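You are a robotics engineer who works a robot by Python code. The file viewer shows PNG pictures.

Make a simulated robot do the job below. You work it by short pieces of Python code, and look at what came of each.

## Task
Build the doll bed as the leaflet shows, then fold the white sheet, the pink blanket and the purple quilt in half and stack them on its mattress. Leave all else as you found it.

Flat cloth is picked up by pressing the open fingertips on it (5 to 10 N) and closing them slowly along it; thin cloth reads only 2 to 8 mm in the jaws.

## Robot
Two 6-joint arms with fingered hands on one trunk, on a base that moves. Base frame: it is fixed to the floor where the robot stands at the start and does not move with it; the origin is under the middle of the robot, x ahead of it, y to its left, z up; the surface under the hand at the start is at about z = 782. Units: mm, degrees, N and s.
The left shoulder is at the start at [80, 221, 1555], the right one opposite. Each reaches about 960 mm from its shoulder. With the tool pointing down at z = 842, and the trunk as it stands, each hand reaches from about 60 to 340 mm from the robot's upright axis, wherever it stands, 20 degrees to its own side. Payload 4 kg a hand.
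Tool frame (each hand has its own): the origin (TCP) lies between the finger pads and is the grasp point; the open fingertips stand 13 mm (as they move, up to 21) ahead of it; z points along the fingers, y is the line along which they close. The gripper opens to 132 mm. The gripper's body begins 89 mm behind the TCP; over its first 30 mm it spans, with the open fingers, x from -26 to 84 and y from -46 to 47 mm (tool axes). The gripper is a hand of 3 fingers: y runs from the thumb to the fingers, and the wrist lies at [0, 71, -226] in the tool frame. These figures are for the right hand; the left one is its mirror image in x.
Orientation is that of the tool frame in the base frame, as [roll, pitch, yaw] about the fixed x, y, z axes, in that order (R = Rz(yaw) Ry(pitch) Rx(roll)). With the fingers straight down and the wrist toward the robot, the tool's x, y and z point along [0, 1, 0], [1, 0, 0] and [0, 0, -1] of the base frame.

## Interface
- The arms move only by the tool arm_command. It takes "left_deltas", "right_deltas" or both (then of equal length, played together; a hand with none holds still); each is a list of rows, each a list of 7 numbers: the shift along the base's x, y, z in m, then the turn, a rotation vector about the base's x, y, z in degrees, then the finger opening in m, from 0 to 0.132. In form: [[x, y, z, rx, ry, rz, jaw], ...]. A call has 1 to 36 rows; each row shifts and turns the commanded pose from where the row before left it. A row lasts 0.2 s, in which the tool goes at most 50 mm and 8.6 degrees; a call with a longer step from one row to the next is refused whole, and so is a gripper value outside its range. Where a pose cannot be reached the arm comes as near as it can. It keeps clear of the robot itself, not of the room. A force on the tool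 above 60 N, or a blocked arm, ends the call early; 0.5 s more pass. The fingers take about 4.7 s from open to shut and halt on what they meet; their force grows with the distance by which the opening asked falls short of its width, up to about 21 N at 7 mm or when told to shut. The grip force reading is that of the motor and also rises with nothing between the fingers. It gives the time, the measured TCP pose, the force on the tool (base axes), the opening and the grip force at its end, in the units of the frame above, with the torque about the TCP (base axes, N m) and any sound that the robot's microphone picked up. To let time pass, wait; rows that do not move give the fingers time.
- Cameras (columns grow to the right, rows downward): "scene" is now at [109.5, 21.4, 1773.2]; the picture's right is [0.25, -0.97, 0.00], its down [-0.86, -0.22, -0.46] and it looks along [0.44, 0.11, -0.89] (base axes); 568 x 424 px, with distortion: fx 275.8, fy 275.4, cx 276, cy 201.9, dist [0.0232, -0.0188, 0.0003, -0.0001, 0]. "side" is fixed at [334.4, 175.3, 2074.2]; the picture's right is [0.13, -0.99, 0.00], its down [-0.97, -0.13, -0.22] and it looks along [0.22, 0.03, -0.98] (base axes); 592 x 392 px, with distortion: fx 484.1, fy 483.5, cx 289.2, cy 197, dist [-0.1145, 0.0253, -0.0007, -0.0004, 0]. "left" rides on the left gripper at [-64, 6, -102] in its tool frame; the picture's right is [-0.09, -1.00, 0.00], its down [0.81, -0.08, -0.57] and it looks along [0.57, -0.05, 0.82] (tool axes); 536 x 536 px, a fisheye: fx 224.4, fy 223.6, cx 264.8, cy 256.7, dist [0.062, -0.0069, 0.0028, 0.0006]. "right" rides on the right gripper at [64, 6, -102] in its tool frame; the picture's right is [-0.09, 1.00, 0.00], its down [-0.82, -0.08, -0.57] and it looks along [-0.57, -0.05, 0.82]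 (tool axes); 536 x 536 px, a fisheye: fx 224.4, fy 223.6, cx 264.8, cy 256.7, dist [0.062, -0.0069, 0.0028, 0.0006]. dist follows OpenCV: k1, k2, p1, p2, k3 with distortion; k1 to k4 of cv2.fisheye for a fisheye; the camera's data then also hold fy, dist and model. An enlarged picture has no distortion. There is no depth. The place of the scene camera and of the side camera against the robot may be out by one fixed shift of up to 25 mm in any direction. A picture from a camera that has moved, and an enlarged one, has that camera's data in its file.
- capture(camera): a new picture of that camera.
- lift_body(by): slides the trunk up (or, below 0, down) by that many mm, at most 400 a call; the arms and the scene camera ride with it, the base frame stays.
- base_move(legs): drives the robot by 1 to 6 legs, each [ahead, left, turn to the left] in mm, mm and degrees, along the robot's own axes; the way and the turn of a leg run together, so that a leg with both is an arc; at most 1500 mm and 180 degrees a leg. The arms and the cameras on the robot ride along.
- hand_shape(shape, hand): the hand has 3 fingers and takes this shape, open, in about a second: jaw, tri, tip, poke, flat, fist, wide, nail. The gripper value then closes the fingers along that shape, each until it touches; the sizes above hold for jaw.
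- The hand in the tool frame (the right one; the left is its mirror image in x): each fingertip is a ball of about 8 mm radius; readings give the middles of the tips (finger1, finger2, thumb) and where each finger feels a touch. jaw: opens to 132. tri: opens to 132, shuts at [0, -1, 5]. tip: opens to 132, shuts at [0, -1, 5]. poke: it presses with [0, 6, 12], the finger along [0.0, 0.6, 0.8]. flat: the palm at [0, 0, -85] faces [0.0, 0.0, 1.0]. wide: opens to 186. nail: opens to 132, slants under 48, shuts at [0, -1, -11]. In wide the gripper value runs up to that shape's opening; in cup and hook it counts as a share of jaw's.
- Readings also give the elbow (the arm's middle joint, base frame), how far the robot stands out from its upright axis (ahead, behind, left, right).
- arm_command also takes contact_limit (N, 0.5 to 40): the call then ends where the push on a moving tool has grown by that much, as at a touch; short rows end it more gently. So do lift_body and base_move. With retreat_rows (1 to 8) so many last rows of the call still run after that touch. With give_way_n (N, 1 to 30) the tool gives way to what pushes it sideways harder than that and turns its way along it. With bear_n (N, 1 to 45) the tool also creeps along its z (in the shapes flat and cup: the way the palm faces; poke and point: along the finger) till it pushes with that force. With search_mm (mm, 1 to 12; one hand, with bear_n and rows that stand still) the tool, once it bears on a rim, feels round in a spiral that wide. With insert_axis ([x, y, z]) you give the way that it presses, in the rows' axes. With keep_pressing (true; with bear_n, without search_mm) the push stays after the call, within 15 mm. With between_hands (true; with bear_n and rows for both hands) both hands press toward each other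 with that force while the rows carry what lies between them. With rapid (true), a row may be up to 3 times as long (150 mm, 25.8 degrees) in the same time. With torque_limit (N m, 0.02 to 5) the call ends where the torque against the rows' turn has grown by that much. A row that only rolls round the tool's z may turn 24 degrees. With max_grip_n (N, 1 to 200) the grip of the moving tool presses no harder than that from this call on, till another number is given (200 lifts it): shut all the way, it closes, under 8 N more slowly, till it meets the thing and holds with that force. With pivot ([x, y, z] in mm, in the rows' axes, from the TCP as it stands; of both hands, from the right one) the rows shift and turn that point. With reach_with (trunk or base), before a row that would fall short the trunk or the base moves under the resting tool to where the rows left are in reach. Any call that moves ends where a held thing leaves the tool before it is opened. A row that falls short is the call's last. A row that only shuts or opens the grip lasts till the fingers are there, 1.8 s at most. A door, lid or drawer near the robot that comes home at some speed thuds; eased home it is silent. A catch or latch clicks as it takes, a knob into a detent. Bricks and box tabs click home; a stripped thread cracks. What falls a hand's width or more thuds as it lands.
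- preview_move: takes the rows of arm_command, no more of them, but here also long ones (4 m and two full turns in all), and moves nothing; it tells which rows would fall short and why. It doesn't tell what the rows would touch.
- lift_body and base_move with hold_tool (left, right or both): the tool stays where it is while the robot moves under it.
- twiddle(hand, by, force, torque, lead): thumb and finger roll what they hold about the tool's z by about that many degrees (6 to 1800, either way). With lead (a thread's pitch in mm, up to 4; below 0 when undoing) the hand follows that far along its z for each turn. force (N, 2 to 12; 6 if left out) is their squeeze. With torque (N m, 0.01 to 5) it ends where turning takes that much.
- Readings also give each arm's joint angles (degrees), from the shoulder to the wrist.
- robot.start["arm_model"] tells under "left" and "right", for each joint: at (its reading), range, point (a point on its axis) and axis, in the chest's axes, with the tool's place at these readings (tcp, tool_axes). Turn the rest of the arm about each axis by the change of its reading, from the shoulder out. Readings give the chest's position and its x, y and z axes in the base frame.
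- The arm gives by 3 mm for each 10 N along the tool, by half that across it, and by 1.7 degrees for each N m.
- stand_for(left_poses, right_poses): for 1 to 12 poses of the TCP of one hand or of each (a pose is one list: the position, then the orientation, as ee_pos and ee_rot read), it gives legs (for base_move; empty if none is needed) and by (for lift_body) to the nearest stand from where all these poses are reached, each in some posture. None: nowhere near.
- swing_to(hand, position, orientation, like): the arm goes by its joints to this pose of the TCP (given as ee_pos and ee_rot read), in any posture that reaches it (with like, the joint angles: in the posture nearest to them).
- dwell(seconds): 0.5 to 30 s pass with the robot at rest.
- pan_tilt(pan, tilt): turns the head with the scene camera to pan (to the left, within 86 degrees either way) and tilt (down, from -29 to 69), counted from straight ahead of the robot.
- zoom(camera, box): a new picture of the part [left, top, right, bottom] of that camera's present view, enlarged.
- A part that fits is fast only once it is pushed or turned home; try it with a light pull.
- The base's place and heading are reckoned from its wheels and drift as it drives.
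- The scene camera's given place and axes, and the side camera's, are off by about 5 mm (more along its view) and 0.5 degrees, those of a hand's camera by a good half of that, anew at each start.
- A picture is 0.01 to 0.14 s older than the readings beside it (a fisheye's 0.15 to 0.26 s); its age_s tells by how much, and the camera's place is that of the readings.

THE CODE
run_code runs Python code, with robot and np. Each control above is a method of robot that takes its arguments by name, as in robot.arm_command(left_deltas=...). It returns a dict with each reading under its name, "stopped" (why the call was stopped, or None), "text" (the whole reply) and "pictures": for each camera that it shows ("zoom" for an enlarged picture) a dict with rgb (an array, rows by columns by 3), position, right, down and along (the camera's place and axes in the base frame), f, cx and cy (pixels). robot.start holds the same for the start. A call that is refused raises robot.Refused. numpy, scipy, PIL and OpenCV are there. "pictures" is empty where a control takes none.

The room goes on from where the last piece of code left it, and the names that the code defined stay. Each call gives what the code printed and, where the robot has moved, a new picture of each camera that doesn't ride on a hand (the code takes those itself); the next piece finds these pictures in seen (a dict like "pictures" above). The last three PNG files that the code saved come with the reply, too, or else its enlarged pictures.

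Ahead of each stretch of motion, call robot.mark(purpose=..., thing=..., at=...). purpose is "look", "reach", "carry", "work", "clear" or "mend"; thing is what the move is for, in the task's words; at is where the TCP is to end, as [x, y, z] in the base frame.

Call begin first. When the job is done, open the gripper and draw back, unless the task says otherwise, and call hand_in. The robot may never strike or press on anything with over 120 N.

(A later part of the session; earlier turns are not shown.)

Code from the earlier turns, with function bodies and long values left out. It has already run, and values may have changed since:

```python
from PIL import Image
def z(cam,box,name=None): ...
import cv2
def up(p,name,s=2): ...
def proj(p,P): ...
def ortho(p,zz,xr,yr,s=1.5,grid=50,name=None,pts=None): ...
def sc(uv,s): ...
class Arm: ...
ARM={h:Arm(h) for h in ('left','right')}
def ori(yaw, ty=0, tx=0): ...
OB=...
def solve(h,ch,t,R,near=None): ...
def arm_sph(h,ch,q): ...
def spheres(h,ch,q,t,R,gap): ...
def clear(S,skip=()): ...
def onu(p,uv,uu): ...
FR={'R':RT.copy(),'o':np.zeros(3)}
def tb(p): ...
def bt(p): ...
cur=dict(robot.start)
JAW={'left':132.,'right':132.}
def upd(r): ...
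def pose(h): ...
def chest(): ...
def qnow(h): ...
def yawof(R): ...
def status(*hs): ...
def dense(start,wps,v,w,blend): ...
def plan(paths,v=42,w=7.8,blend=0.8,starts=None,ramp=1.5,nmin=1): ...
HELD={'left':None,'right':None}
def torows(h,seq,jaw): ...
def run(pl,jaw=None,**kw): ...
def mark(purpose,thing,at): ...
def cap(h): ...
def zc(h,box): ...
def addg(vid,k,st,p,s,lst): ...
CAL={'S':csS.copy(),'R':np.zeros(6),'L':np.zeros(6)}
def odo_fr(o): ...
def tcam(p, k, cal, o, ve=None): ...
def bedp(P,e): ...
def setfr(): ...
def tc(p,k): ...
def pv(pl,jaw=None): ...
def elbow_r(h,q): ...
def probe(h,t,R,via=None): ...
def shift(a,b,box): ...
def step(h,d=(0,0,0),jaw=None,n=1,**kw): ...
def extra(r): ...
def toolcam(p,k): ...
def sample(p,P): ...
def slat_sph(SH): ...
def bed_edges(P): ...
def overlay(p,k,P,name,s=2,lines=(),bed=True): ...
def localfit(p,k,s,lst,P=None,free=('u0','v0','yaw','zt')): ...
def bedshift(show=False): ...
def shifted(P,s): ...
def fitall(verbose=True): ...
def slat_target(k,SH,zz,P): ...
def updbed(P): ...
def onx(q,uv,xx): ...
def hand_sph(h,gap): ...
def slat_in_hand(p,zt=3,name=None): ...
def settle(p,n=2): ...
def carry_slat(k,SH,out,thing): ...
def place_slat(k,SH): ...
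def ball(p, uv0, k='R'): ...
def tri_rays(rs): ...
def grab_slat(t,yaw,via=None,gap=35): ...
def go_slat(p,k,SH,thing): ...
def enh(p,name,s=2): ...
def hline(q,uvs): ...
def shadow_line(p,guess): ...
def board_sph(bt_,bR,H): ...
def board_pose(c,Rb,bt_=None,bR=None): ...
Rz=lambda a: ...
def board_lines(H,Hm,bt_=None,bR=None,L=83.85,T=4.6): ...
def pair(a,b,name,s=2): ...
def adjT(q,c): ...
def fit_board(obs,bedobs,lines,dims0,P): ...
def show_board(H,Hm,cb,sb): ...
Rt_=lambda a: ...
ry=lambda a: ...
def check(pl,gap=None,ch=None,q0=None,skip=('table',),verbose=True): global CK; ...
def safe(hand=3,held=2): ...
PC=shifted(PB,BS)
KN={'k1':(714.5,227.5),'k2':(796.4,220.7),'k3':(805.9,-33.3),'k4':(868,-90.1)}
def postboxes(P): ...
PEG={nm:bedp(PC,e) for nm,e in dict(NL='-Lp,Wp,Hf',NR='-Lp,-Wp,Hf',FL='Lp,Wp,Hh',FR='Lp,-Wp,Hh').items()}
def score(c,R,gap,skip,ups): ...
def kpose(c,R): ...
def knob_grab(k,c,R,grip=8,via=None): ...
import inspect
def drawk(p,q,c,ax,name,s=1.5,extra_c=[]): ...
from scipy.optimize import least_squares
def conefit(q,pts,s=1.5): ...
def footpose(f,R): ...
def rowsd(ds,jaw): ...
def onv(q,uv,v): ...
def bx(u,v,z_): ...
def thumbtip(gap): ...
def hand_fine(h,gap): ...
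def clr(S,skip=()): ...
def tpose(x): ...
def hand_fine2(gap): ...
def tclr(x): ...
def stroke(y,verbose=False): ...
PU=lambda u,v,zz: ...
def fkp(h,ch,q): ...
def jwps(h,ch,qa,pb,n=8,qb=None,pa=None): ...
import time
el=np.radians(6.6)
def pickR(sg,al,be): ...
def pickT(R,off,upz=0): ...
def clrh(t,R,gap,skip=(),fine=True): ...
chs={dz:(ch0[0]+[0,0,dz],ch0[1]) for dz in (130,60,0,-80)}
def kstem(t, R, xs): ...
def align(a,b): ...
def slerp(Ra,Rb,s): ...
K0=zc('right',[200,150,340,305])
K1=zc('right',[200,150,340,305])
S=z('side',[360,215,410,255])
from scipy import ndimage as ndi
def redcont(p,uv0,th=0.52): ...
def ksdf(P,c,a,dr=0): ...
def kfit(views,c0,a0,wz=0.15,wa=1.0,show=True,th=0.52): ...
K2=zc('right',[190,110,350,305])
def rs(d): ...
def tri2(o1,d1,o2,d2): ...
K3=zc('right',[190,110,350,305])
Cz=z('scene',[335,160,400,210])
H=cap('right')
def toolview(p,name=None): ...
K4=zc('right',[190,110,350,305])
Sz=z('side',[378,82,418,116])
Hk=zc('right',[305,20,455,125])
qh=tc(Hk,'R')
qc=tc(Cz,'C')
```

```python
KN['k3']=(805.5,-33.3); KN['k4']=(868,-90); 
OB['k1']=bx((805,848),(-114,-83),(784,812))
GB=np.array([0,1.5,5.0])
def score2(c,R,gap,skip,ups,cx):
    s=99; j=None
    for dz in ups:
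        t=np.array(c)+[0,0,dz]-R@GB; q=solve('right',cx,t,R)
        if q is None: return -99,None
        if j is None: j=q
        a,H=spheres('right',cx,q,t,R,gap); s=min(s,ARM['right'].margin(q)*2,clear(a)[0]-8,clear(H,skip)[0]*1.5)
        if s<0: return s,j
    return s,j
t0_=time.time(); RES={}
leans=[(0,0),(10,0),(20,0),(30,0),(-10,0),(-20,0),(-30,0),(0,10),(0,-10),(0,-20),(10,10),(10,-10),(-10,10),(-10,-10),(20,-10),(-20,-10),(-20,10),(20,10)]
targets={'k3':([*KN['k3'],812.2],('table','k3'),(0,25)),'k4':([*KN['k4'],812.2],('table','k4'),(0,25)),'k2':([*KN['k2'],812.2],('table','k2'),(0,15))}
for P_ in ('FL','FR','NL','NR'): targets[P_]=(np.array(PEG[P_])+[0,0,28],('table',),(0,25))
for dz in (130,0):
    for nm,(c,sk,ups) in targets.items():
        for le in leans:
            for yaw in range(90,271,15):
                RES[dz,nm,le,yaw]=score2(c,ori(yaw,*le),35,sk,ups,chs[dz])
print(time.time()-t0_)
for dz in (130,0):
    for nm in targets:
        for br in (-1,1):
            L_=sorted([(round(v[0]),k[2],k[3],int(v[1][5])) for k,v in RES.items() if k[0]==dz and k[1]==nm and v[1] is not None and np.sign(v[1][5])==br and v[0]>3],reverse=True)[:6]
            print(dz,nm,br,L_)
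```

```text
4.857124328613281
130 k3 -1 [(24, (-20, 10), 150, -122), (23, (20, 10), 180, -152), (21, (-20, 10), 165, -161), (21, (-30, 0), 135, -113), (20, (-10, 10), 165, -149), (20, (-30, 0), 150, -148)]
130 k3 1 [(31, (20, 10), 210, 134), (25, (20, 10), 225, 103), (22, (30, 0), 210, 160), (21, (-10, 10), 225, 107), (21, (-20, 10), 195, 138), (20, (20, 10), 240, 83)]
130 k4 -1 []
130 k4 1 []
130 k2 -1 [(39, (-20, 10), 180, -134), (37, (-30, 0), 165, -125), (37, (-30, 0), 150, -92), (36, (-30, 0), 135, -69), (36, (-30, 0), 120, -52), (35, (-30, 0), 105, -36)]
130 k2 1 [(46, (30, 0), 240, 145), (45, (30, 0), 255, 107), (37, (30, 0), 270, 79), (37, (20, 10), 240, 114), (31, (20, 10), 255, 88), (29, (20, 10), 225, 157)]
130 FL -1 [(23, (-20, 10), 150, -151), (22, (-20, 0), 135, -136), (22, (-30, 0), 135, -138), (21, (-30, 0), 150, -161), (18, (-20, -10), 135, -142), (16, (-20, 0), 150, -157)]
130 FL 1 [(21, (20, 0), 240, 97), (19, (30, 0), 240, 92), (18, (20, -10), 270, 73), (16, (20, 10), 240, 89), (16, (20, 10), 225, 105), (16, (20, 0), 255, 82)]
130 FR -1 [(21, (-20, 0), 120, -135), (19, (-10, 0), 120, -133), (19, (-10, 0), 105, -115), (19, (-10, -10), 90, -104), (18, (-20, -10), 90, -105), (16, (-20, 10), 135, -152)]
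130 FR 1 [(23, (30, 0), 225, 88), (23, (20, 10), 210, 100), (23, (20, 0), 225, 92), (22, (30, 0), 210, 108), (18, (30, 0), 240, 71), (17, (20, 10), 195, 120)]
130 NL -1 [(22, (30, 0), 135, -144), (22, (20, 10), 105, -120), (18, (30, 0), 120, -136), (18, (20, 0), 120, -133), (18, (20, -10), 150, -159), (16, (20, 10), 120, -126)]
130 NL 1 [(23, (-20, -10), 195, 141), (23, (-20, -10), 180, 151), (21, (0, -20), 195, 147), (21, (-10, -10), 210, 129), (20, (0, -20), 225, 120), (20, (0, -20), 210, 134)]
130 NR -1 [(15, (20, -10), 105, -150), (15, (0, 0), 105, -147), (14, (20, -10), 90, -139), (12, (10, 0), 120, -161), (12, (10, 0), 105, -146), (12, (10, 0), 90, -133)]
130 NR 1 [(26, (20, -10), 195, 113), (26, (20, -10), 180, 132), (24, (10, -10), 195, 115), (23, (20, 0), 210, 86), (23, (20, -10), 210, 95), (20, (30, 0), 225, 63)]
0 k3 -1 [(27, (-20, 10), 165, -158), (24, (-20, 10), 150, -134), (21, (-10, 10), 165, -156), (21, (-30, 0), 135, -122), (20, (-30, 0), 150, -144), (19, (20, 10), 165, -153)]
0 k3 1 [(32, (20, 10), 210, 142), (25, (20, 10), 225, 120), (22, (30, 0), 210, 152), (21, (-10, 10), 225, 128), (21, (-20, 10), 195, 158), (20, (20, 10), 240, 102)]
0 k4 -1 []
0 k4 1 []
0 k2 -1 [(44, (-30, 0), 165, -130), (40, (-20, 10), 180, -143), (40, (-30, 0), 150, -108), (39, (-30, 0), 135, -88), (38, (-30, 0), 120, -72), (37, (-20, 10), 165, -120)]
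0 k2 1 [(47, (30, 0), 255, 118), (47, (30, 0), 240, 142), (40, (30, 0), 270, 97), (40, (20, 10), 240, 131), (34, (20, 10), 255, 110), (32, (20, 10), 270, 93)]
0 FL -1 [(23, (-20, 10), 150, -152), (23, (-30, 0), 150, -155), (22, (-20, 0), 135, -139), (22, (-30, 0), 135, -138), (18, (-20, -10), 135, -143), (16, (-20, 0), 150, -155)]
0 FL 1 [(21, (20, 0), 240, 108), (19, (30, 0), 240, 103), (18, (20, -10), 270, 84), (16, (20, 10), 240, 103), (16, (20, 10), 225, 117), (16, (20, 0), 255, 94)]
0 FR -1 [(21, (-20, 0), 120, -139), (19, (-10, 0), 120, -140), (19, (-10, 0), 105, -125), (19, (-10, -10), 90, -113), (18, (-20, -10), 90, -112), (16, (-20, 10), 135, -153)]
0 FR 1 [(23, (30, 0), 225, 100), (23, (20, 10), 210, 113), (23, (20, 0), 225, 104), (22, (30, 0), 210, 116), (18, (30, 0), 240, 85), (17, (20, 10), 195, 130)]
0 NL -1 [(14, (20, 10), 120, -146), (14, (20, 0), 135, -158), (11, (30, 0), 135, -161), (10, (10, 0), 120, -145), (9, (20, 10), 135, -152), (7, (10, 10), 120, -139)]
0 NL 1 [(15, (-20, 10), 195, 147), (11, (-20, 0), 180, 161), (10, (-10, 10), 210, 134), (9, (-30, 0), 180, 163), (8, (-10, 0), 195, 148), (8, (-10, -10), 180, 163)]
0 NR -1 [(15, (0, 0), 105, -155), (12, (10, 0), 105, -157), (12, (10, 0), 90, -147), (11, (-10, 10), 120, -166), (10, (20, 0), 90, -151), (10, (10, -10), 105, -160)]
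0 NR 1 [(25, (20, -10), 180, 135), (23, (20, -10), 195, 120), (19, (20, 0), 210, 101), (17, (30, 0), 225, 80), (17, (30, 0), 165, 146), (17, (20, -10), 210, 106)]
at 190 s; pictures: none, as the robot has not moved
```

```python
KC=np.array([819,-97,798.]); az=np.radians(168); KA=np.array([np.cos(az)*np.cos(el),np.sin(az)*np.cos(el),np.sin(el)])
cx=chs[130]; out=[]
for yaw in list(range(48,112,6))+list(range(228,292,6)):
  for ty in (-32,-24,-16,16,24,32):
    for tx in (-16,-8,0,8,16):
        R=ori(yaw,ty,tx)
        if R[:,2]@KA>-0.3: continue
        t=KC-R@GB; q=solve('right',cx,t,R)
        if q is None: continue
        m=ARM['right'].margin(q); ca=clear(arm_sph('right',cx,q))[0]
        if m<4 or ca<10: continue
        c=min(clrh(t-R[:,2]*d,R,35,('table','k1','k3')) for d in (0,15,35)); tb_=clrh(t,R,35,[k for k in OB if k!='table'])[0]
        if c[0]<3 or tb_<0: continue
        ks=[kstem(t,R,x) for x in ((12,1),(-12,1),(0,-1))]
        out.append((yaw,ty,tx,round(c[0],1),c[1],round(tb_,1),round(m),round(ca),int(q[5]),[(float(k[0]),k[1][0]) for k in ks],(R.T@KA).round(2)))
for o in out: print(*o)
```

```text
48 -32 -8 8.1 k417 2.6 34 49 -17 [(19.5, 'b'), (23.4, 's'), (20.1, 'b')] [ 0.67 -0.41 -0.62]
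48 -24 -8 6.8 k436 2.7 30 29 -24 [(19.5, 'b'), (24.8, 's'), (20.1, 'b')] [ 0.74 -0.43 -0.52]
54 -32 -8 9.5 k417 2.6 37 57 -23 [(19.5, 'b'), (21.9, 's'), (20.1, 'b')] [ 0.71 -0.32 -0.63]
54 -24 -8 8.0 railL27 2.7 35 35 -30 [(19.5, 'b'), (23.1, 's'), (20.1, 'b')] [ 0.78 -0.33 -0.53]
54 -16 -8 4.3 railL27 2.6 26 12 -35 [(19.5, 'b'), (24.2, 's'), (20.1, 'b')] [ 0.84 -0.35 -0.41]
60 -32 -8 5.9 railL27 2.6 41 59 -30 [(19.5, 'b'), (20.5, 's'), (20.1, 'b')] [ 0.74 -0.22 -0.64]
60 -24 -8 3.0 railL27 2.7 38 40 -37 [(19.5, 'b'), (21.5, 's'), (20.1, 'b')] [ 0.82 -0.24 -0.53]
60 -24 0 8.7 k417 1.3 23 28 -28 [(19.5, 'b'), (22.9, 's'), (20.1, 'b')] [ 0.82 -0.31 -0.49]
66 -24 0 6.3 railL27 1.3 32 38 -35 [(19.5, 'b'), (21.3, 's'), (20.1, 'b')] [ 0.84 -0.21 -0.5 ]
228 24 -8 10.6 k440 2.7 47 49 116 [(19.5, 'b'), (19.5, 'b'), (20.6, 's')] [-0.74  0.56 -0.38]
228 24 0 12.2 k423 1.3 43 62 102 [(19.5, 'b'), (19.5, 'b'), (20.1, 'b')] [-0.74  0.5  -0.45]
228 32 -8 10.7 k440 2.6 44 69 120 [(19.5, 'b'), (19.5, 'b'), (20.8, 's')] [-0.67  0.57 -0.48]
234 16 -8 13.4 k440 2.6 49 36 106 [(19.5, 'b'), (19.5, 'b'), (20.1, 'b')] [-0.84  0.45 -0.3 ]
234 16 0 4.0 pFL6 2.9 48 52 95 [(19.5, 'b'), (19.5, 'b'), (20.1, 'b')] [-0.84  0.4  -0.36]
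234 24 -8 13.4 k423 2.7 46 50 106 [(19.5, 'b'), (19.5, 'b'), (20.1, 'b')] [-0.78  0.47 -0.41]
234 24 0 11.6 railL15 1.3 43 63 93 [(19.5, 'b'), (19.5, 'b'), (20.1, 'b')] [-0.78  0.4  -0.47]
234 32 -8 13.0 k423 2.6 42 71 107 [(19.5, 'b'), (19.5, 'b'), (20.1, 'b')] [-0.71  0.48 -0.52]
240 16 -8 11.9 railL33 2.6 49 38 98 [(19.5, 'b'), (19.5, 'b'), (20.1, 'b')] [-0.88  0.36 -0.32]
240 16 0 4.2 railL15 2.9 49 55 88 [(19.5, 'b'), (19.5, 'b'), (20.1, 'b')] [-0.88  0.31 -0.37]
240 24 -8 15.1 railL14 2.7 46 51 97 [(19.5, 'b'), (19.5, 'b'), (20.1, 'b')] [-0.82  0.37 -0.44]
240 24 0 7.9 railL15 1.3 44 65 84 [(19.5, 'b'), (19.5, 'b'), (20.1, 'b')] [-0.82  0.31 -0.49]
240 32 -8 15.5 k423 2.6 42 73 95 [(19.5, 'b'), (19.5, 'b'), (20.1, 'b')] [-0.74  0.39 -0.55]
246 16 -8 9.8 railL33 2.6 48 40 90 [(19.5, 'b'), (19.5, 'b'), (20.1, 'b')] [-0.9   0.26 -0.35]
246 24 -8 12.8 railL14 2.7 46 52 88 [(19.5, 'b'), (19.5, 'b'), (20.1, 'b')] [-0.84  0.27 -0.47]
246 24 0 4.6 railL15 1.3 45 68 77 [(19.5, 'b'), (19.5, 'b'), (20.1, 'b')] [-0.84  0.21 -0.5 ]
246 32 -8 15.2 railL14 2.6 41 72 85 [(19.5, 'b'), (19.5, 'b'), (20.1, 'b')] [-0.76  0.29 -0.58]
252 16 -8 8.2 railL33 2.6 48 42 84 [(19.5, 'b'), (19.5, 'b'), (20.1, 'b')] [-0.92  0.16 -0.36]
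252 24 -8 10.4 railL33 2.7 46 54 80 [(19.5, 'b'), (19.5, 'b'), (20.1, 'b')] [-0.86  0.17 -0.49]
252 32 -8 12.7 railL14 2.6 41 71 75 [(19.5, 'b'), (19.5, 'b'), (20.1, 'b')] [-0.78  0.19 -0.6 ]
258 16 -8 6.9 railL33 2.6 47 45 77 [(19.5, 'b'), (19.5, 'b'), (20.1, 'b')] [-0.92  0.05 -0.38]
258 24 -8 8.4 railL33 2.7 46 57 73 [(19.5, 'b'), (19.5, 'b'), (20.1, 'b')] [-0.86  0.07 -0.5 ]
258 32 -8 9.8 railL15 2.6 41 73 67 [(19.5, 'b'), (19.5, 'b'), (20.1, 'b')] [-0.78  0.09 -0.62]
264 16 -8 6.0 railL33 2.6 45 48 71 [(19.8, 's'), (19.5, 'b'), (20.1, 'b')] [-0.92 -0.05 -0.39]
264 24 -8 6.7 railL33 2.7 47 60 66 [(19.5, 'b'), (19.5, 'b'), (20.1, 'b')] [-0.86 -0.03 -0.52]
264 32 -8 7.0 railL15 2.6 42 76 59 [(19.5, 'b'), (19.5, 'b'), (20.1, 'b')] [-0.78 -0.02 -0.63]
270 16 -8 4.0 railL21 2.6 44 48 65 [(21.1, 's'), (19.5, 'b'), (20.1, 'b')] [-0.9  -0.15 -0.4 ]
270 24 -8 4.0 railL21 2.7 48 63 60 [(20.2, 's'), (19.5, 'b'), (20.1, 'b')] [-0.84 -0.13 -0.52]
270 32 -8 4.0 railL21 2.6 43 81 53 [(19.5, 'b'), (19.5, 'b'), (20.1, 'b')] [-0.76 -0.12 -0.64]
at 190 s; pictures: none, as the robot has not moved
```

```python
for le in [(-20,10),(-20,5),(-24,8),(-18,6)]:
    print(le,[(y,round(score2(*targets['k3'][:1],ori(y,*le),35,*targets['k3'][1:],cx)[0])) for y in (135,143,150,158)],[(y,round(score2(*targets['FR'][:1],ori(y,*le),35,*targets['FR'][1:],cx)[0])) for y in (113,120,128,135)])
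Rk=ori(148,-20,7); c3=np.array([*KN['k3'],812.2]); t,R=pose('right')
pre=kpose(c3+[-6,0,30],Rk)
wps=[(t+[-35,-8,10],R),(np.array([775,-105,915.]),slerp(R,Rk,.55)),(pre[0]+[-14,-8,22],Rk),pre]
p=settle(plan({'right':wps},v=30),3); check(p,gap=36); print(safe())
```

```text
(-20, 10) [(135, 17), (143, 20), (150, 24), (158, 28)] [(113, 13), (120, 16), (128, 16), (135, 16)]
(-20, 5) [(135, 16), (143, 18), (150, 21), (158, 25)] [(113, 16), (120, 18), (128, 19), (135, 6)]
(-24, 8) [(135, 19), (143, 22), (150, 25), (158, 29)] [(113, 13), (120, 16), (128, 18), (135, 7)]
(-18, 6) [(135, 14), (143, 16), (150, 19), (158, 22)] [(113, 16), (120, 18), (128, 18), (135, 11)]
right 13 rows; joint margin (27, 4, 1) arm (16.2, 'shelf13', 7) hand (12.9, 'k323', 9) held (999,) dq 6 q end [  -9.   11.   76.  -20.  -39. -128.]
  arm to arm (272, 8, 5, 4)
True
at 190 s; pictures: none, as the robot has not moved
```

```python
mark('reach','red knob',kpose(c3,Rk)[0])
if pv(p,{'right':36}):
    run(p,jaw={'right':36},max_grip_n=200); status('right')
    H=zc('right',[190,130,350,300]); c,a=kfit([(H,'R')],c3,np.array([0,0,1.]),wz=0.3,wa=5)
    q=tc(H,'R'); d=c-q['position']; c3n=q['position']+d*(812.2-q['position'][2])/d[2]; print(c3n,q['position'])
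    Cz=z('scene',[330,170,380,215]); drawk(Cz,tc(Cz,'C'),c3n,[0,0,1],'z2.png')
```

```text
["right joints allow a turn about the tool's z of: [320.0, -20.0]", 'stops so far: 1']
t 193.7 stopped None
right [798.4 -35.4 847.7] yaw 145.7 zax [ 0.285  0.224 -0.932] F [ 0.5 -0.2  1.4] gap 37.8 grip 0.0 q [  -8.   10.   77.  -19.  -40. -128.]
fit [804.8 -35.7 811. ] [-0.003 -0.003  1.   ] dr [-0.52] inl 0.83
[803.96792792 -36.48631809 812.2       ] [ 731.03371498 -105.25544384  920.69031517]
at 194 s; pictures: scene, side, z1.png, z2.png
```

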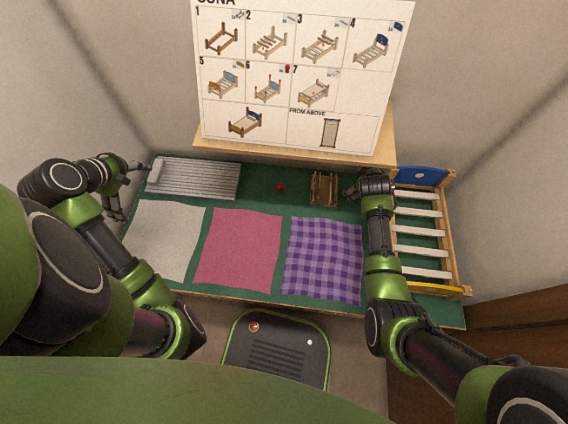

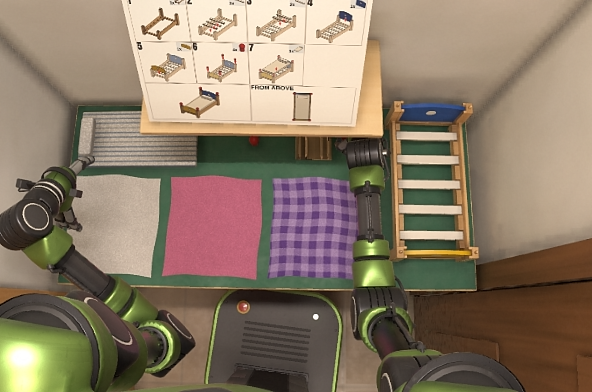

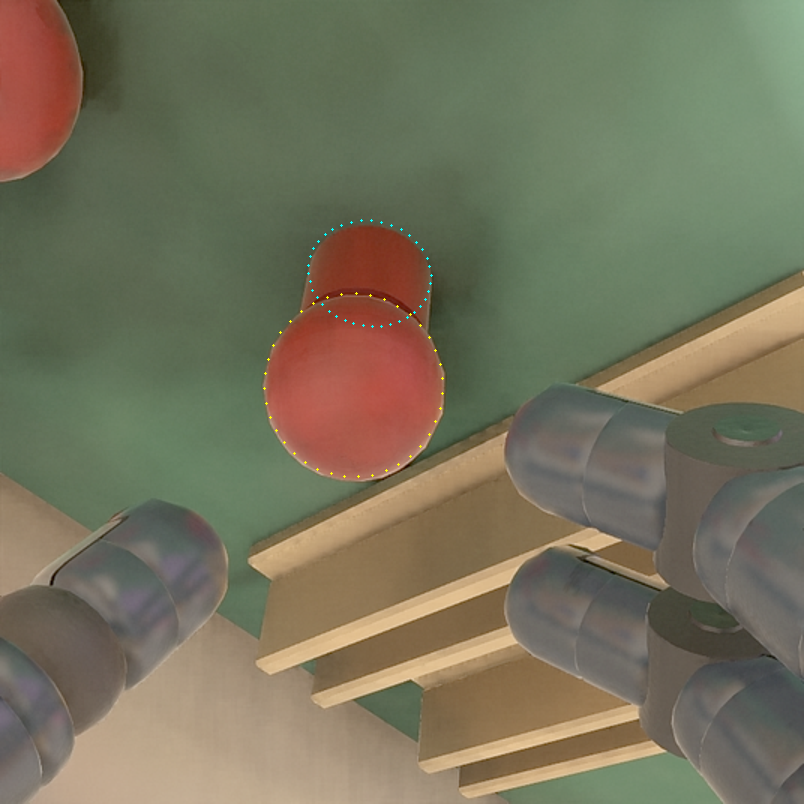

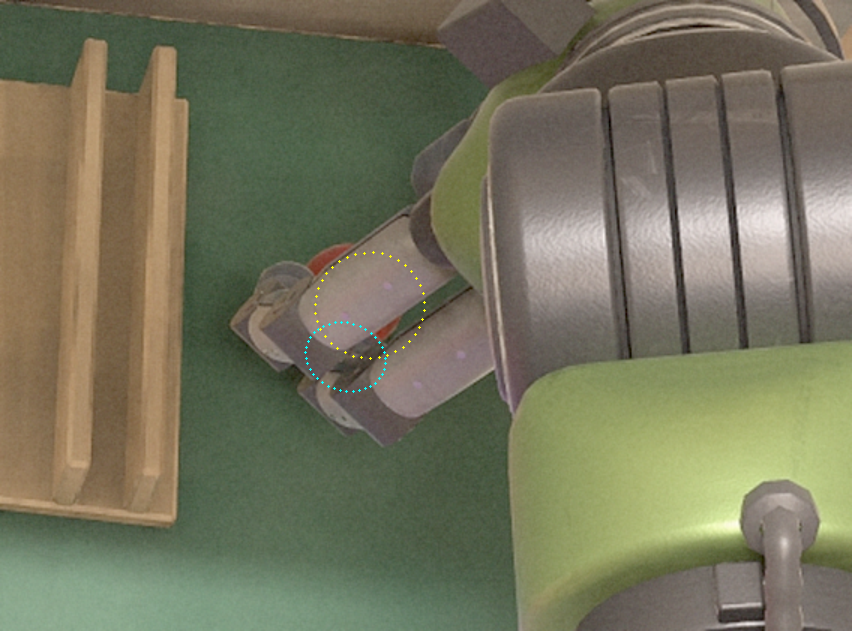

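```python
def ballfit(p,k,c0,rb=13.7,name=None,tol=1.2):
    # sub-pixel outline of the ball along radial lines, robust cone fit
    q=tc(p,k); f=p['rgb'].astype(float); g=f[...,0]-f[...,1]; g=ndi.gaussian_filter(g,0.6)
    v=c0-q['position']; L=np.linalg.norm(v); n=v/L; a0=np.arcsin(rb/L)
    for it in range(2):
        f1=np.cross(n,[0.1,0.2,1.]); f1/=np.linalg.norm(f1); f2=np.cross(n,f1); D=[]; W=[]
        for ph in np.linspace(0,2*np.pi,120,endpoint=False):
            e=np.cos(ph)*f1+np.sin(ph)*f2; an=a0*(1+np.linspace(-1,1,81)*(0.22 if it==0 else 0.08)); dirs=np.cos(an)[:,None]*n+np.sin(an)[:,None]*e
            uv=proj(q,q['position']+dirs*L); pr=ndi.map_coordinates(g,[uv[:,1],uv[:,0]],order=1); d=-np.gradient(ndi.gaussian_filter1d(pr,1.5)); i=d[3:-3].argmax()+3
            if pr[-3:].mean()<0.3*pr[:3].mean() and pr[:3].mean()>12: D.append(dirs[i])
        D=np.array(D); x=least_squares(lambda x:(np.arccos(np.clip(D@(n+x[0]*f1+x[1]*f2)/np.linalg.norm(n+x[0]*f1+x[1]*f2),-1,1))-x[2])*L,[0,0,a0],loss='cauchy',f_scale=0.12,x_scale=1e-3)
        n=n+x.x[0]*f1+x.x[1]*f2; n/=np.linalg.norm(n); a0=x.x[2]
    return q['position'],n,a0,int((np.abs(x.fun)<0.2).sum())
for nm,p_,c_,zz in [('K0',K0,np.array([535.6,-124.6,798]),798),('H',H,c3n,812.2)]:
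    o,n,a0,ni=ballfit(p_,'R',c_); X=o+n*(zz-o[2])/n[2]; print(nm,ni,X.round(1),'r',np.linalg.norm(X-o)*np.sin(a0),(o+n*13.7/np.sin(a0)).round(1))
o,n,a0,ni=ballfit(S,'S',np.array([536,-124.2,798])); X=o+n*(798-o[2])/n[2]; print(ni,X.round(1),'r',np.linalg.norm(X-o)*np.sin(a0))
```

```text
K0 91 [ 535.4 -125.4  798. ] r 13.75065540336666 [ 535.4 -125.4  798.5]
H 90 [804.3 -36.  812.2] r 13.721510938416445 [804.2 -36.1 812.4]
63 [ 536.  -124.5  798. ] r 13.710028031999718
at 194 s; pictures: none, as the robot has not moved
```

```python
GB=np.array([0.7,1.5,5.0])
def knob_grab2(k,c,R,box=[190,150,340,305],gap=20,via=None):
    p=settle(plan({'right':(via if via is not None else [kpose(c+[-2,0,12],R)])+[kpose(c,R)]},v=12),3); check(p,gap=36,skip=('table',k))
    run(p,jaw={'right':34}); status('right')
    K0=zc('right',box); t,Rr=pose('right'); o,n,a0,ni=ballfit(K0,'R',c); X=o+n*13.72/np.sin(a0); print('ball in tool',(Rr.T@(X-t)).round(1),ni,X.round(1))
    return K0,X
def knob_close(c,box=[190,150,340,305],gap=20):
    r=upd(robot.arm_command(right_deltas=[[0,0,0,0,0,0,gap/1000]]*3,max_grip_n=10)); JAW['right']=gap; status('right'); print(extra(r)[2:],cur['right_fingertips'])
    K1=zc('right',box); t,Rr=pose('right'); o,n,a0,ni=ballfit(K1,'R',c); X=o+n*13.72/np.sin(a0); print('ball in tool',(Rr.T@(X-t)).round(1),ni,X.round(1))
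    return K1,X
c3=np.array([804.3,-36.0,812.3]); K0,X=knob_grab2('k3',c3,Rk); t,R=pose('right')
if np.linalg.norm(R.T@(X-t)-GB)<1.6:
    K1,X1=knob_close(X); Image.fromarray(np.hstack([toolview(K0),toolview(K1)])).save('z1.png')
```

```text
right 8 rows; joint margin (37, 0, 1) arm (29.4, 'shelf13', 0) hand (18.2, 'rackY18', 4) held (999,) dq 2 q end [  -8.   13.   68.  -22.  -34. -125.]
  arm to arm (272, 0, 5, 4)
["right joints allow a turn about the tool's z of: [320.0, -20.0]", 'stops so far: 1']
t 195.4 stopped None
right [804.8 -37.7 817.3] yaw 145.7 zax [ 0.285  0.224 -0.932] F [0.5 0.4 1.1] gap 33.2 grip 0.0 q [  -8.   12.   69.  -22.  -34. -125.]
ball in tool [-0.1  2.2  5.5] 54 [804.5 -35.2 811.9]
t 197.2 stopped None
right [804.6 -37.6 817.2] yaw 145.7 zax [ 0.285  0.224 -0.932] F [0.6 0.4 1.4] gap 22.3 grip 6.9 q [  -8.   12.   69.  -22.  -34. -125.]
['right_touch: [[8.6, 11.8, 5.6], [-7.8, 13.4, 6.1], [1.1, -11.6, 5.2]]'] [[12.3, 17.4, 4.8], [-11.5, 17.3, 4.9], [0.4, -19.1, 2.8]]
ball in tool [0.1 1.8 4.8] 26 [804.4 -35.6 812.5]
at 197 s; pictures: scene, side, z1.png
```

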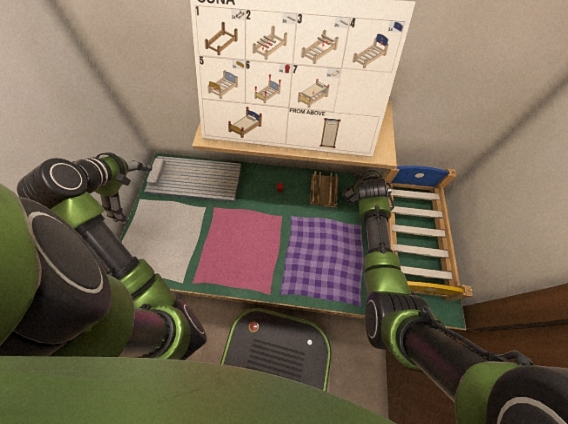

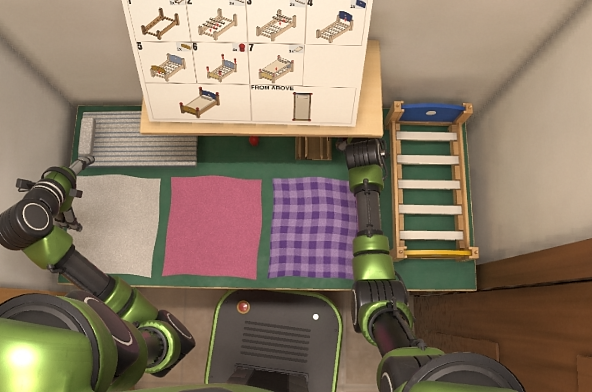

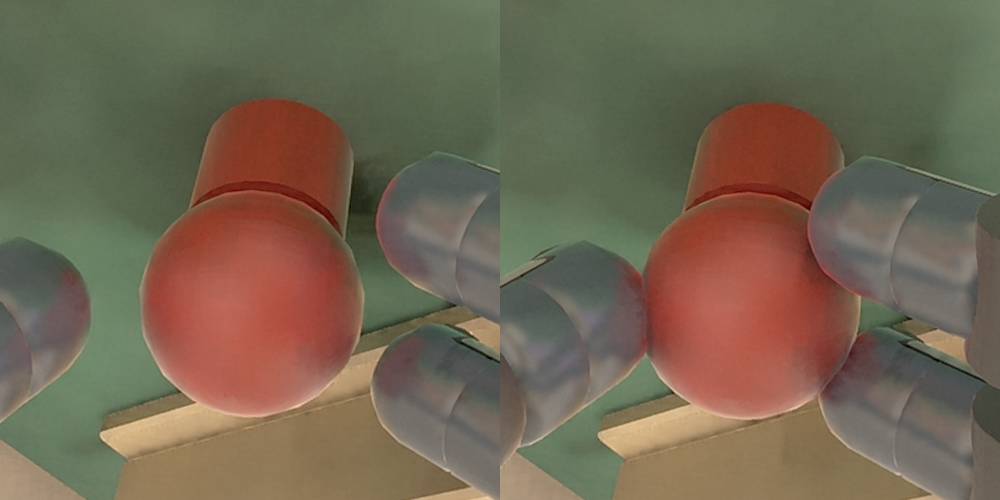

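```python
t,R=pose('right'); KB=np.array([0,1.9,5.1]); KAt=R.T@np.array([0,0,1.]); KF=KB-27.9*KAt
HELD['right']=np.array([[*KB,14],[*(KB*.35+KF*.65),11.5]]); OB.pop('k3',None)
pg=np.array(PEG['FR']); Rq=Rz(-23)@R; hv=footpose(pg+[0,0,15],Rq)
wps=[(t+[-4,-2,22],R),footpose([765,-85,850],Rz(-4)@R),footpose([770,-190,925],Rz(-12)@R),footpose([825,-310,952],Rz(-21)@R),footpose(pg+[-2,2,26],Rq),hv]
p=settle(plan({'right':wps},v=36),3); check(p,gap=22); print(safe())
if safe() and pv(p):
    mark('carry','red knob',footpose(pg,Rq)[0]); run(p); status('right'); t,R=pose('right'); print(cur['right_fingertips'])
    K2=zc('right',[190,110,350,305]); Cz=z('scene',[432,150,472,185]); Sz=z('side',[450,88,490,122])
    for i,(pp,k) in enumerate([(K2,'R'),(Cz,'C'),(Sz,'S')]): drawk(pp,tc(pp,k),t+R@KB,R@KAt,'z%d.png'%(i+1),extra_c=[(pg,3.9),(pg+[0,0,10.7],1.9)])
    print('foot',(t+R@KF-pg).round(1))
```

```text
right 17 rows; joint margin (30, 7, 5) arm (17.3, 'shelf12', 3) hand (21.7, 'rwall6', 13) held (6.8, 'head1', 13) dq 8 q end [  19.   31.   67.  -12.  -48. -139.]
  arm to arm (274, 0, 5, 4)
True
["right joints allow a turn about the tool's z of: [100.0, -20.0]", 'stops so far: 1']
t 201.6 stopped None
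right [ 855.  -346.1  966.8] yaw 122.5 zax [ 0.348  0.092 -0.933] F [0.9 0.3 1. ] gap 21.4 grip 4.3 q [  19.   30.   68.  -12.  -49. -139.]
[[12.3, 17.4, 4.8], [-11.5, 17.3, 4.9], [0.3, -18.7, 3.4]]
foot [-0.3 -0.5 14.8]
at 202 s; pictures: scene, side, z1.png, z2.png, z3.png
```

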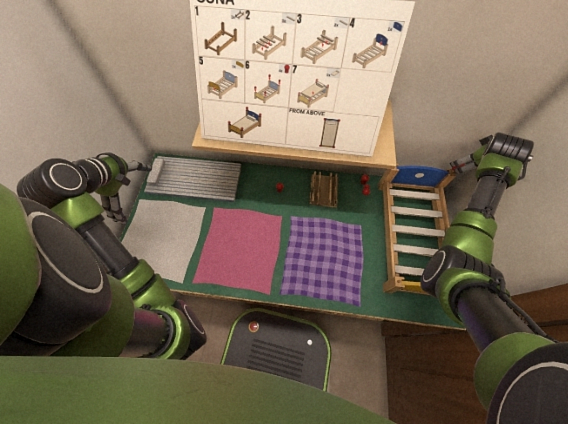

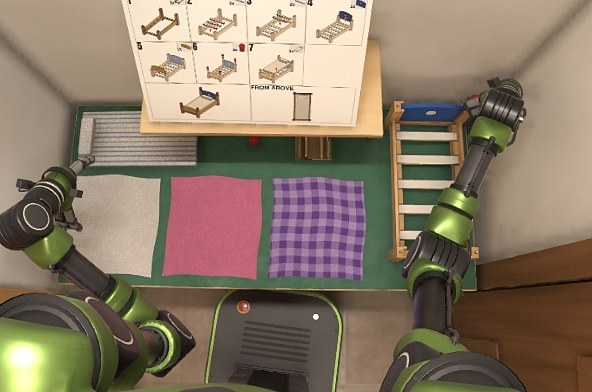

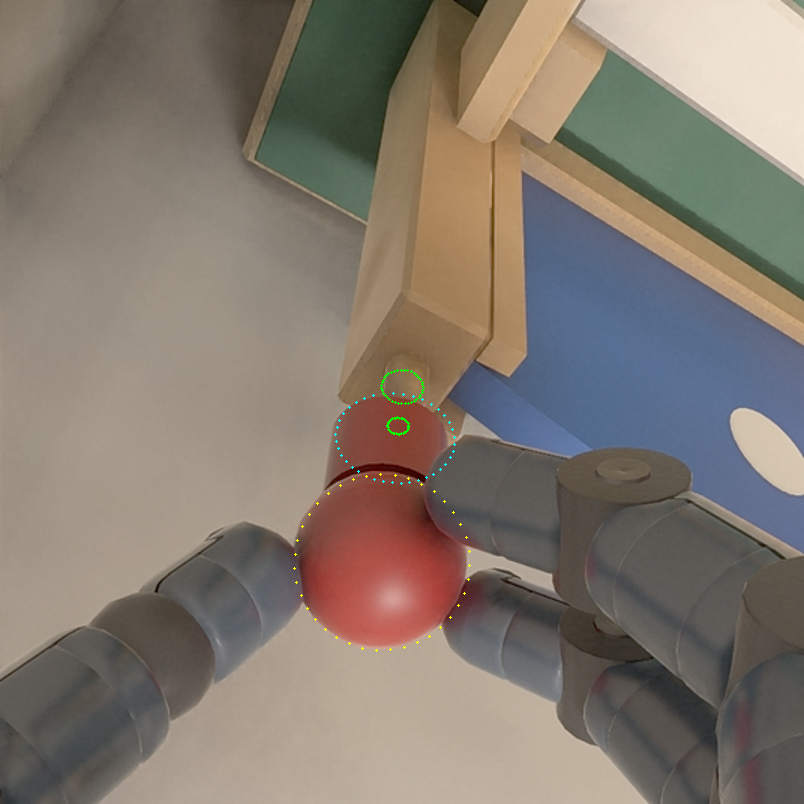

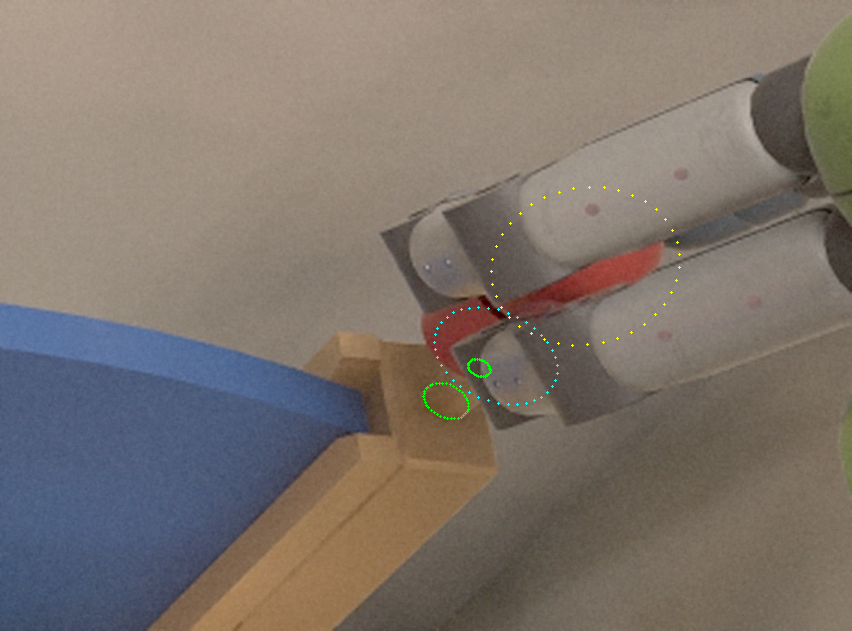

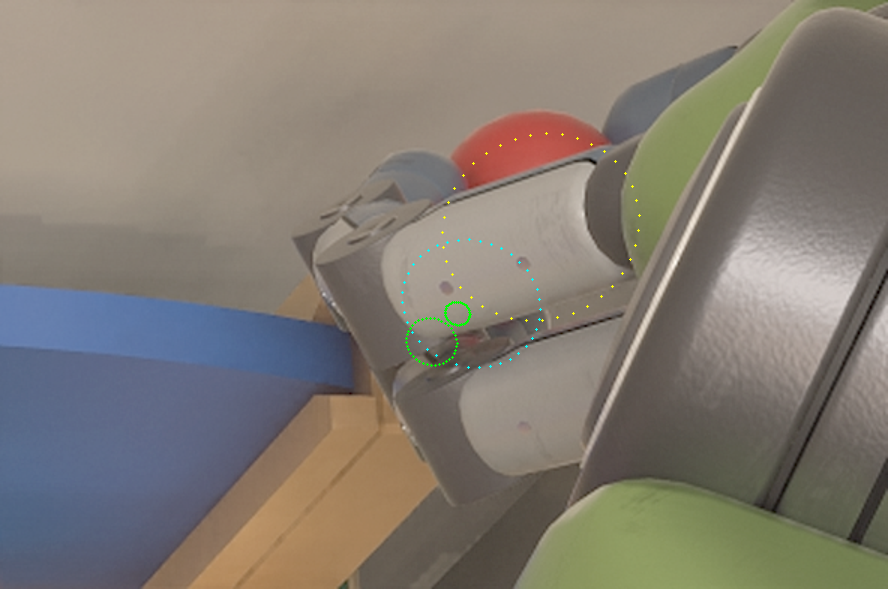

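```python
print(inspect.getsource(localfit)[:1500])
K2z=zc('right',[235,150,305,240]); im=(255*(K2z['rgb']/255.)**.55).astype('uint8'); Image.fromarray(im).resize((1072,1072),Image.BICUBIC).save('z1.png')
o,n,a0,ni=ballfit(K2,'R',t+R@KB); X=o+n*13.72/np.sin(a0); print('ball in tool',(R.T@(X-t)).round(1),ni)
c,a=kfit([(K2,'R')],X,R@KAt,wz=0.5,wa=0.3,show=False); print('foot',(c-27.9*a-pg).round(1))
overlay(K2,'R',PC,'z2.png'); overlay(Sz,'S',PC,'z3.png')
```

```text
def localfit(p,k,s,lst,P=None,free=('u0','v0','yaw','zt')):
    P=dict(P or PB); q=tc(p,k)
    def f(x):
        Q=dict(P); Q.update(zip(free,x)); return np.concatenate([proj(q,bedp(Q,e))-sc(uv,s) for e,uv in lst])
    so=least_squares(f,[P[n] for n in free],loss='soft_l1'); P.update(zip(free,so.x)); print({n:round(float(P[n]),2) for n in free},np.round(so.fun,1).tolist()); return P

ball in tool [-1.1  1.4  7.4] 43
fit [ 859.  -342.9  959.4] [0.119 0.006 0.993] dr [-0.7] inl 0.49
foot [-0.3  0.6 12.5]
at 202 s; pictures: z1.png, z2.png, z3.png
```

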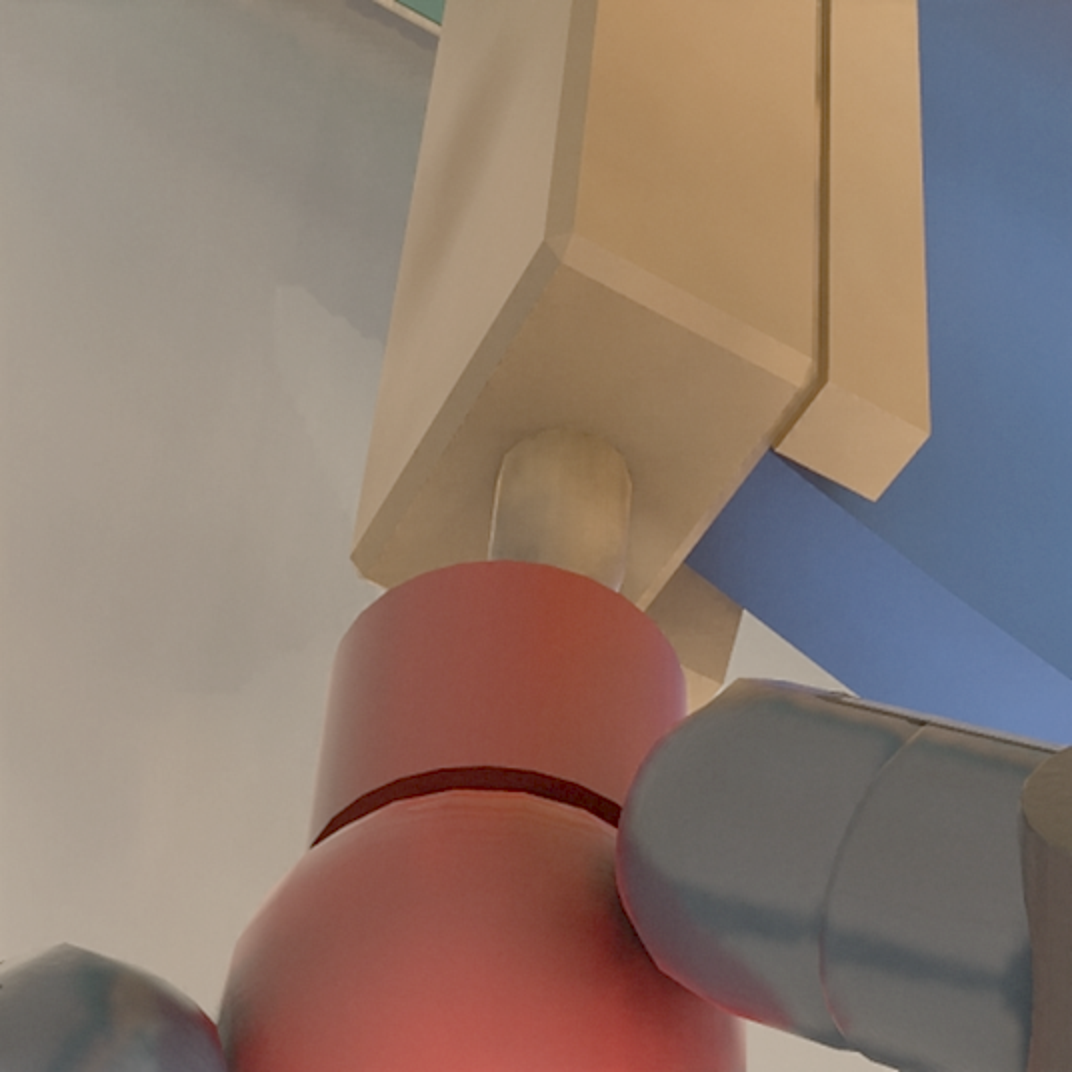

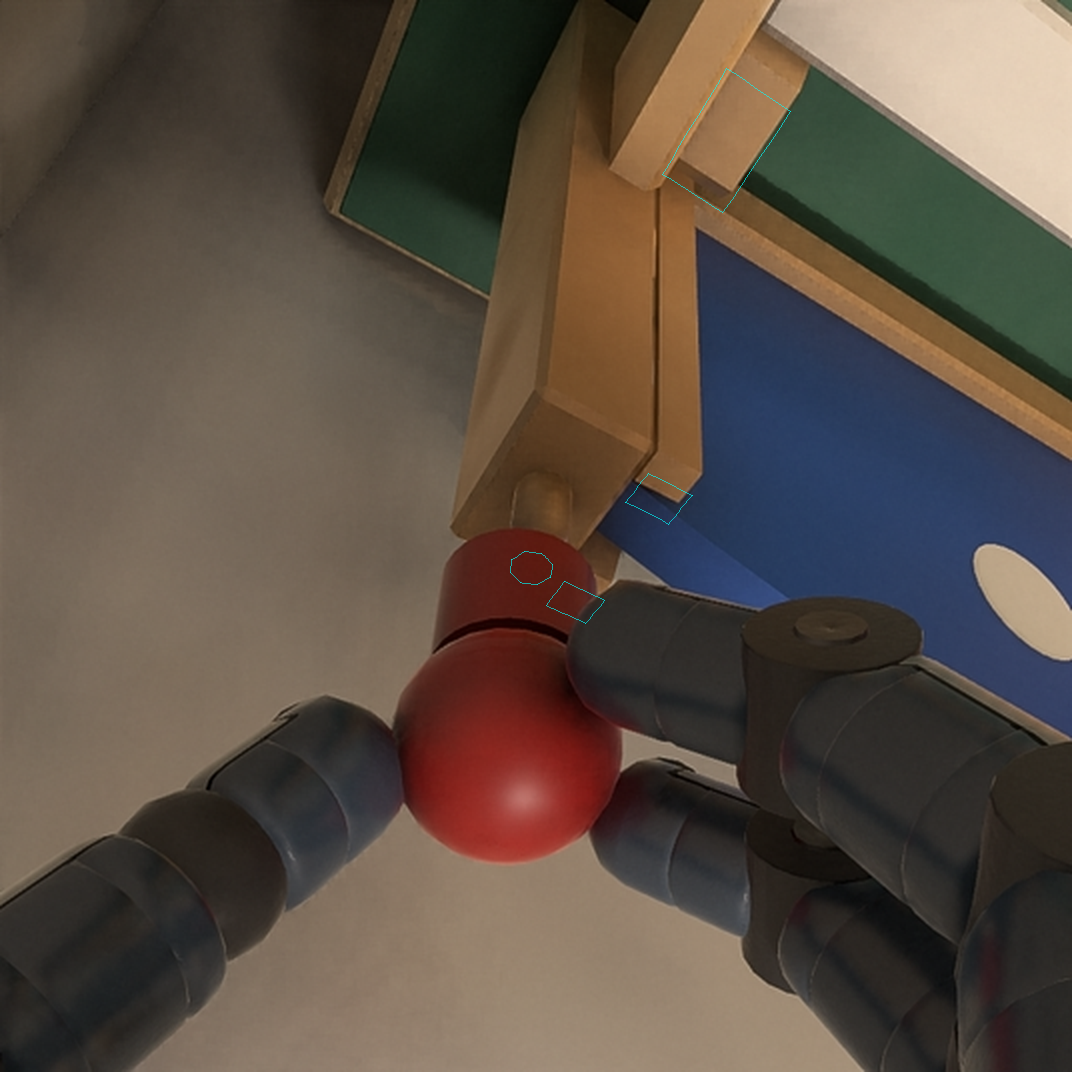

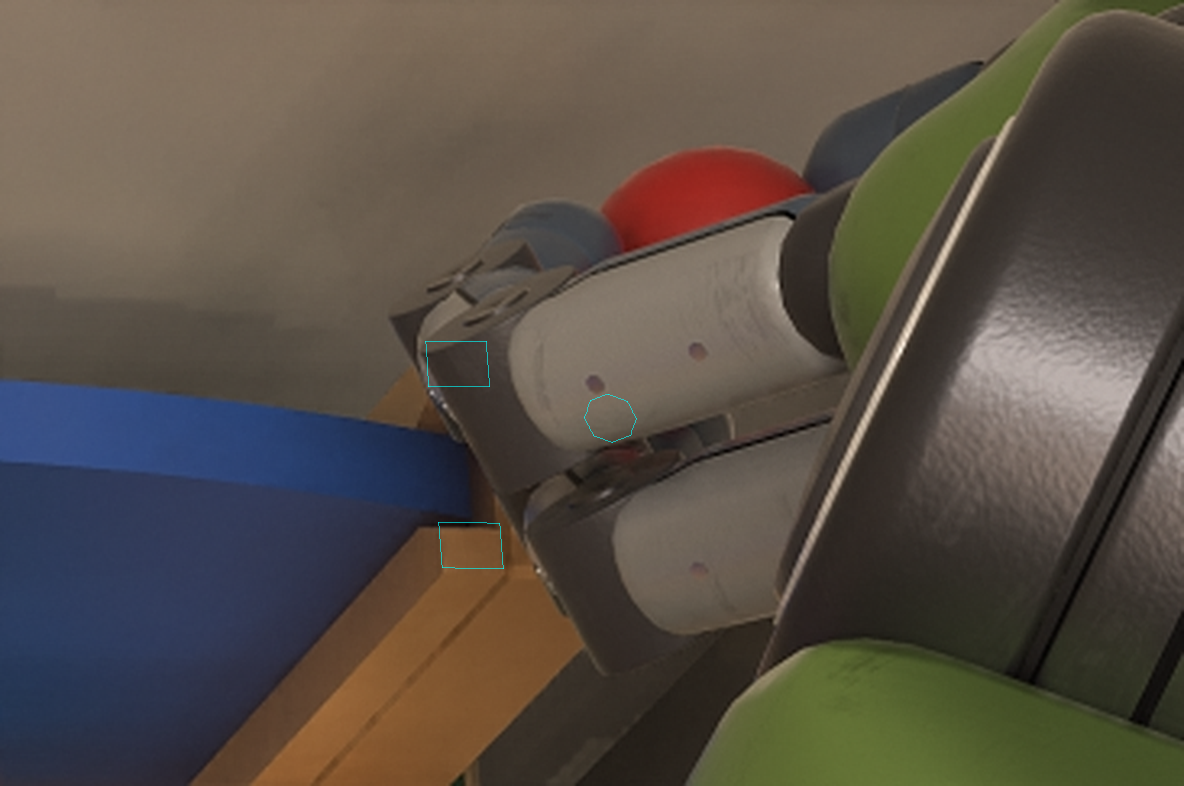

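```python
K2b=zc('right',[190,150,340,305]); A_,B_=toolview(K1),toolview(K2b); Image.fromarray(np.hstack([A_,B_])).resize((1600,800),Image.BICUBIC).save('z1.png')
for p_ in (K1,K2b):
    qt=toolcam(p_,'R'); tt,Rt=p_['tool']
    o,n,a0,ni=ballfit(p_,'R',bt(tt)+FR['R'].T@Rt@KB); X=o+n*13.72/np.sin(a0); print((Rt.T@FR['R']@(X-bt(tt))).round(1),ni)
r_=PC; Lp_,Wc_,Hh_=PC['Lp'],PC['Wc'],PC['Hh']
print([e for e in bed_edges(PC)][:60:6])
```

```text
[0.1 1.8 4.8] 25
[-1.   1.4  7.2] 43
[((np.float64(-172.6553541678007), np.float64(78.75900595232618), np.float64(104.22455304946823)), (np.float64(-178.29045383083343), np.float64(78.75900595232618), np.float64(104.22455304946823))), ((np.float64(-195.23048594335893), np.float64(85.83643830735791), np.float64(104.22455304946823)), (np.float64(-200.86558560639165), np.float64(85.83643830735791), np.float64(104.22455304946823))), ((np.float64(-189.7604660822788), np.float64(95.24480706337472), np.float64(114.94515680268692)), (np.float64(-188.886009184673), np.float64(93.12293612261983), np.float64(114.94515680268692))), ((np.float64(195.23048594335893), np.float64(85.83643830735791), np.float64(134.59837402171405)), (np.float64(200.86558560639165), np.float64(85.83643830735791), np.float64(134.59837402171405))), ((np.float64(189.76046988709618), np.float64(95.24002910462526), np.float64(145.31897777493273)), (np.float64(188.88263469459778), np.float64(97.36050464794137), np.float64(145.31897777493273))), ((np.float64(186.75330295275933), np.float64(92.24003766546211), np.float64(145.31897777493273)), (np.float64(188.87586957412145), np.float64(93.11280458329861), np.float64(145.31897777493273))), ((np.float64(-121.38857844823086), np.float64(72.71404891163738), np.float64(55.42753454532237)), (np.float64(-83.47041089357212), np.float64(72.71404891163738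), np.float64(55.42753454532237))), ((np.float64(-15.184081112971125), np.float64(85.59244301484205), np.float64(55.42753454532237)), (np.float64(-53.102248667629866), np.float64(85.59244301484205), np.float64(55.42753454532237))), ((np.float64(83.47041089357212), np.float64(72.71404891163738), np.float64(55.42753454532237)), (np.float64(121.38857844823086), np.float64(72.71404891163738), np.float64(55.42753454532237))), ((170, np.float64(85.59244301484205), np.float64(55.42753454532237)), (np.float64(151.7567406741731), np.float64(85.59244301484205), np.float64(55.42753454532237)))]
at 202 s; pictures: z1.png
```

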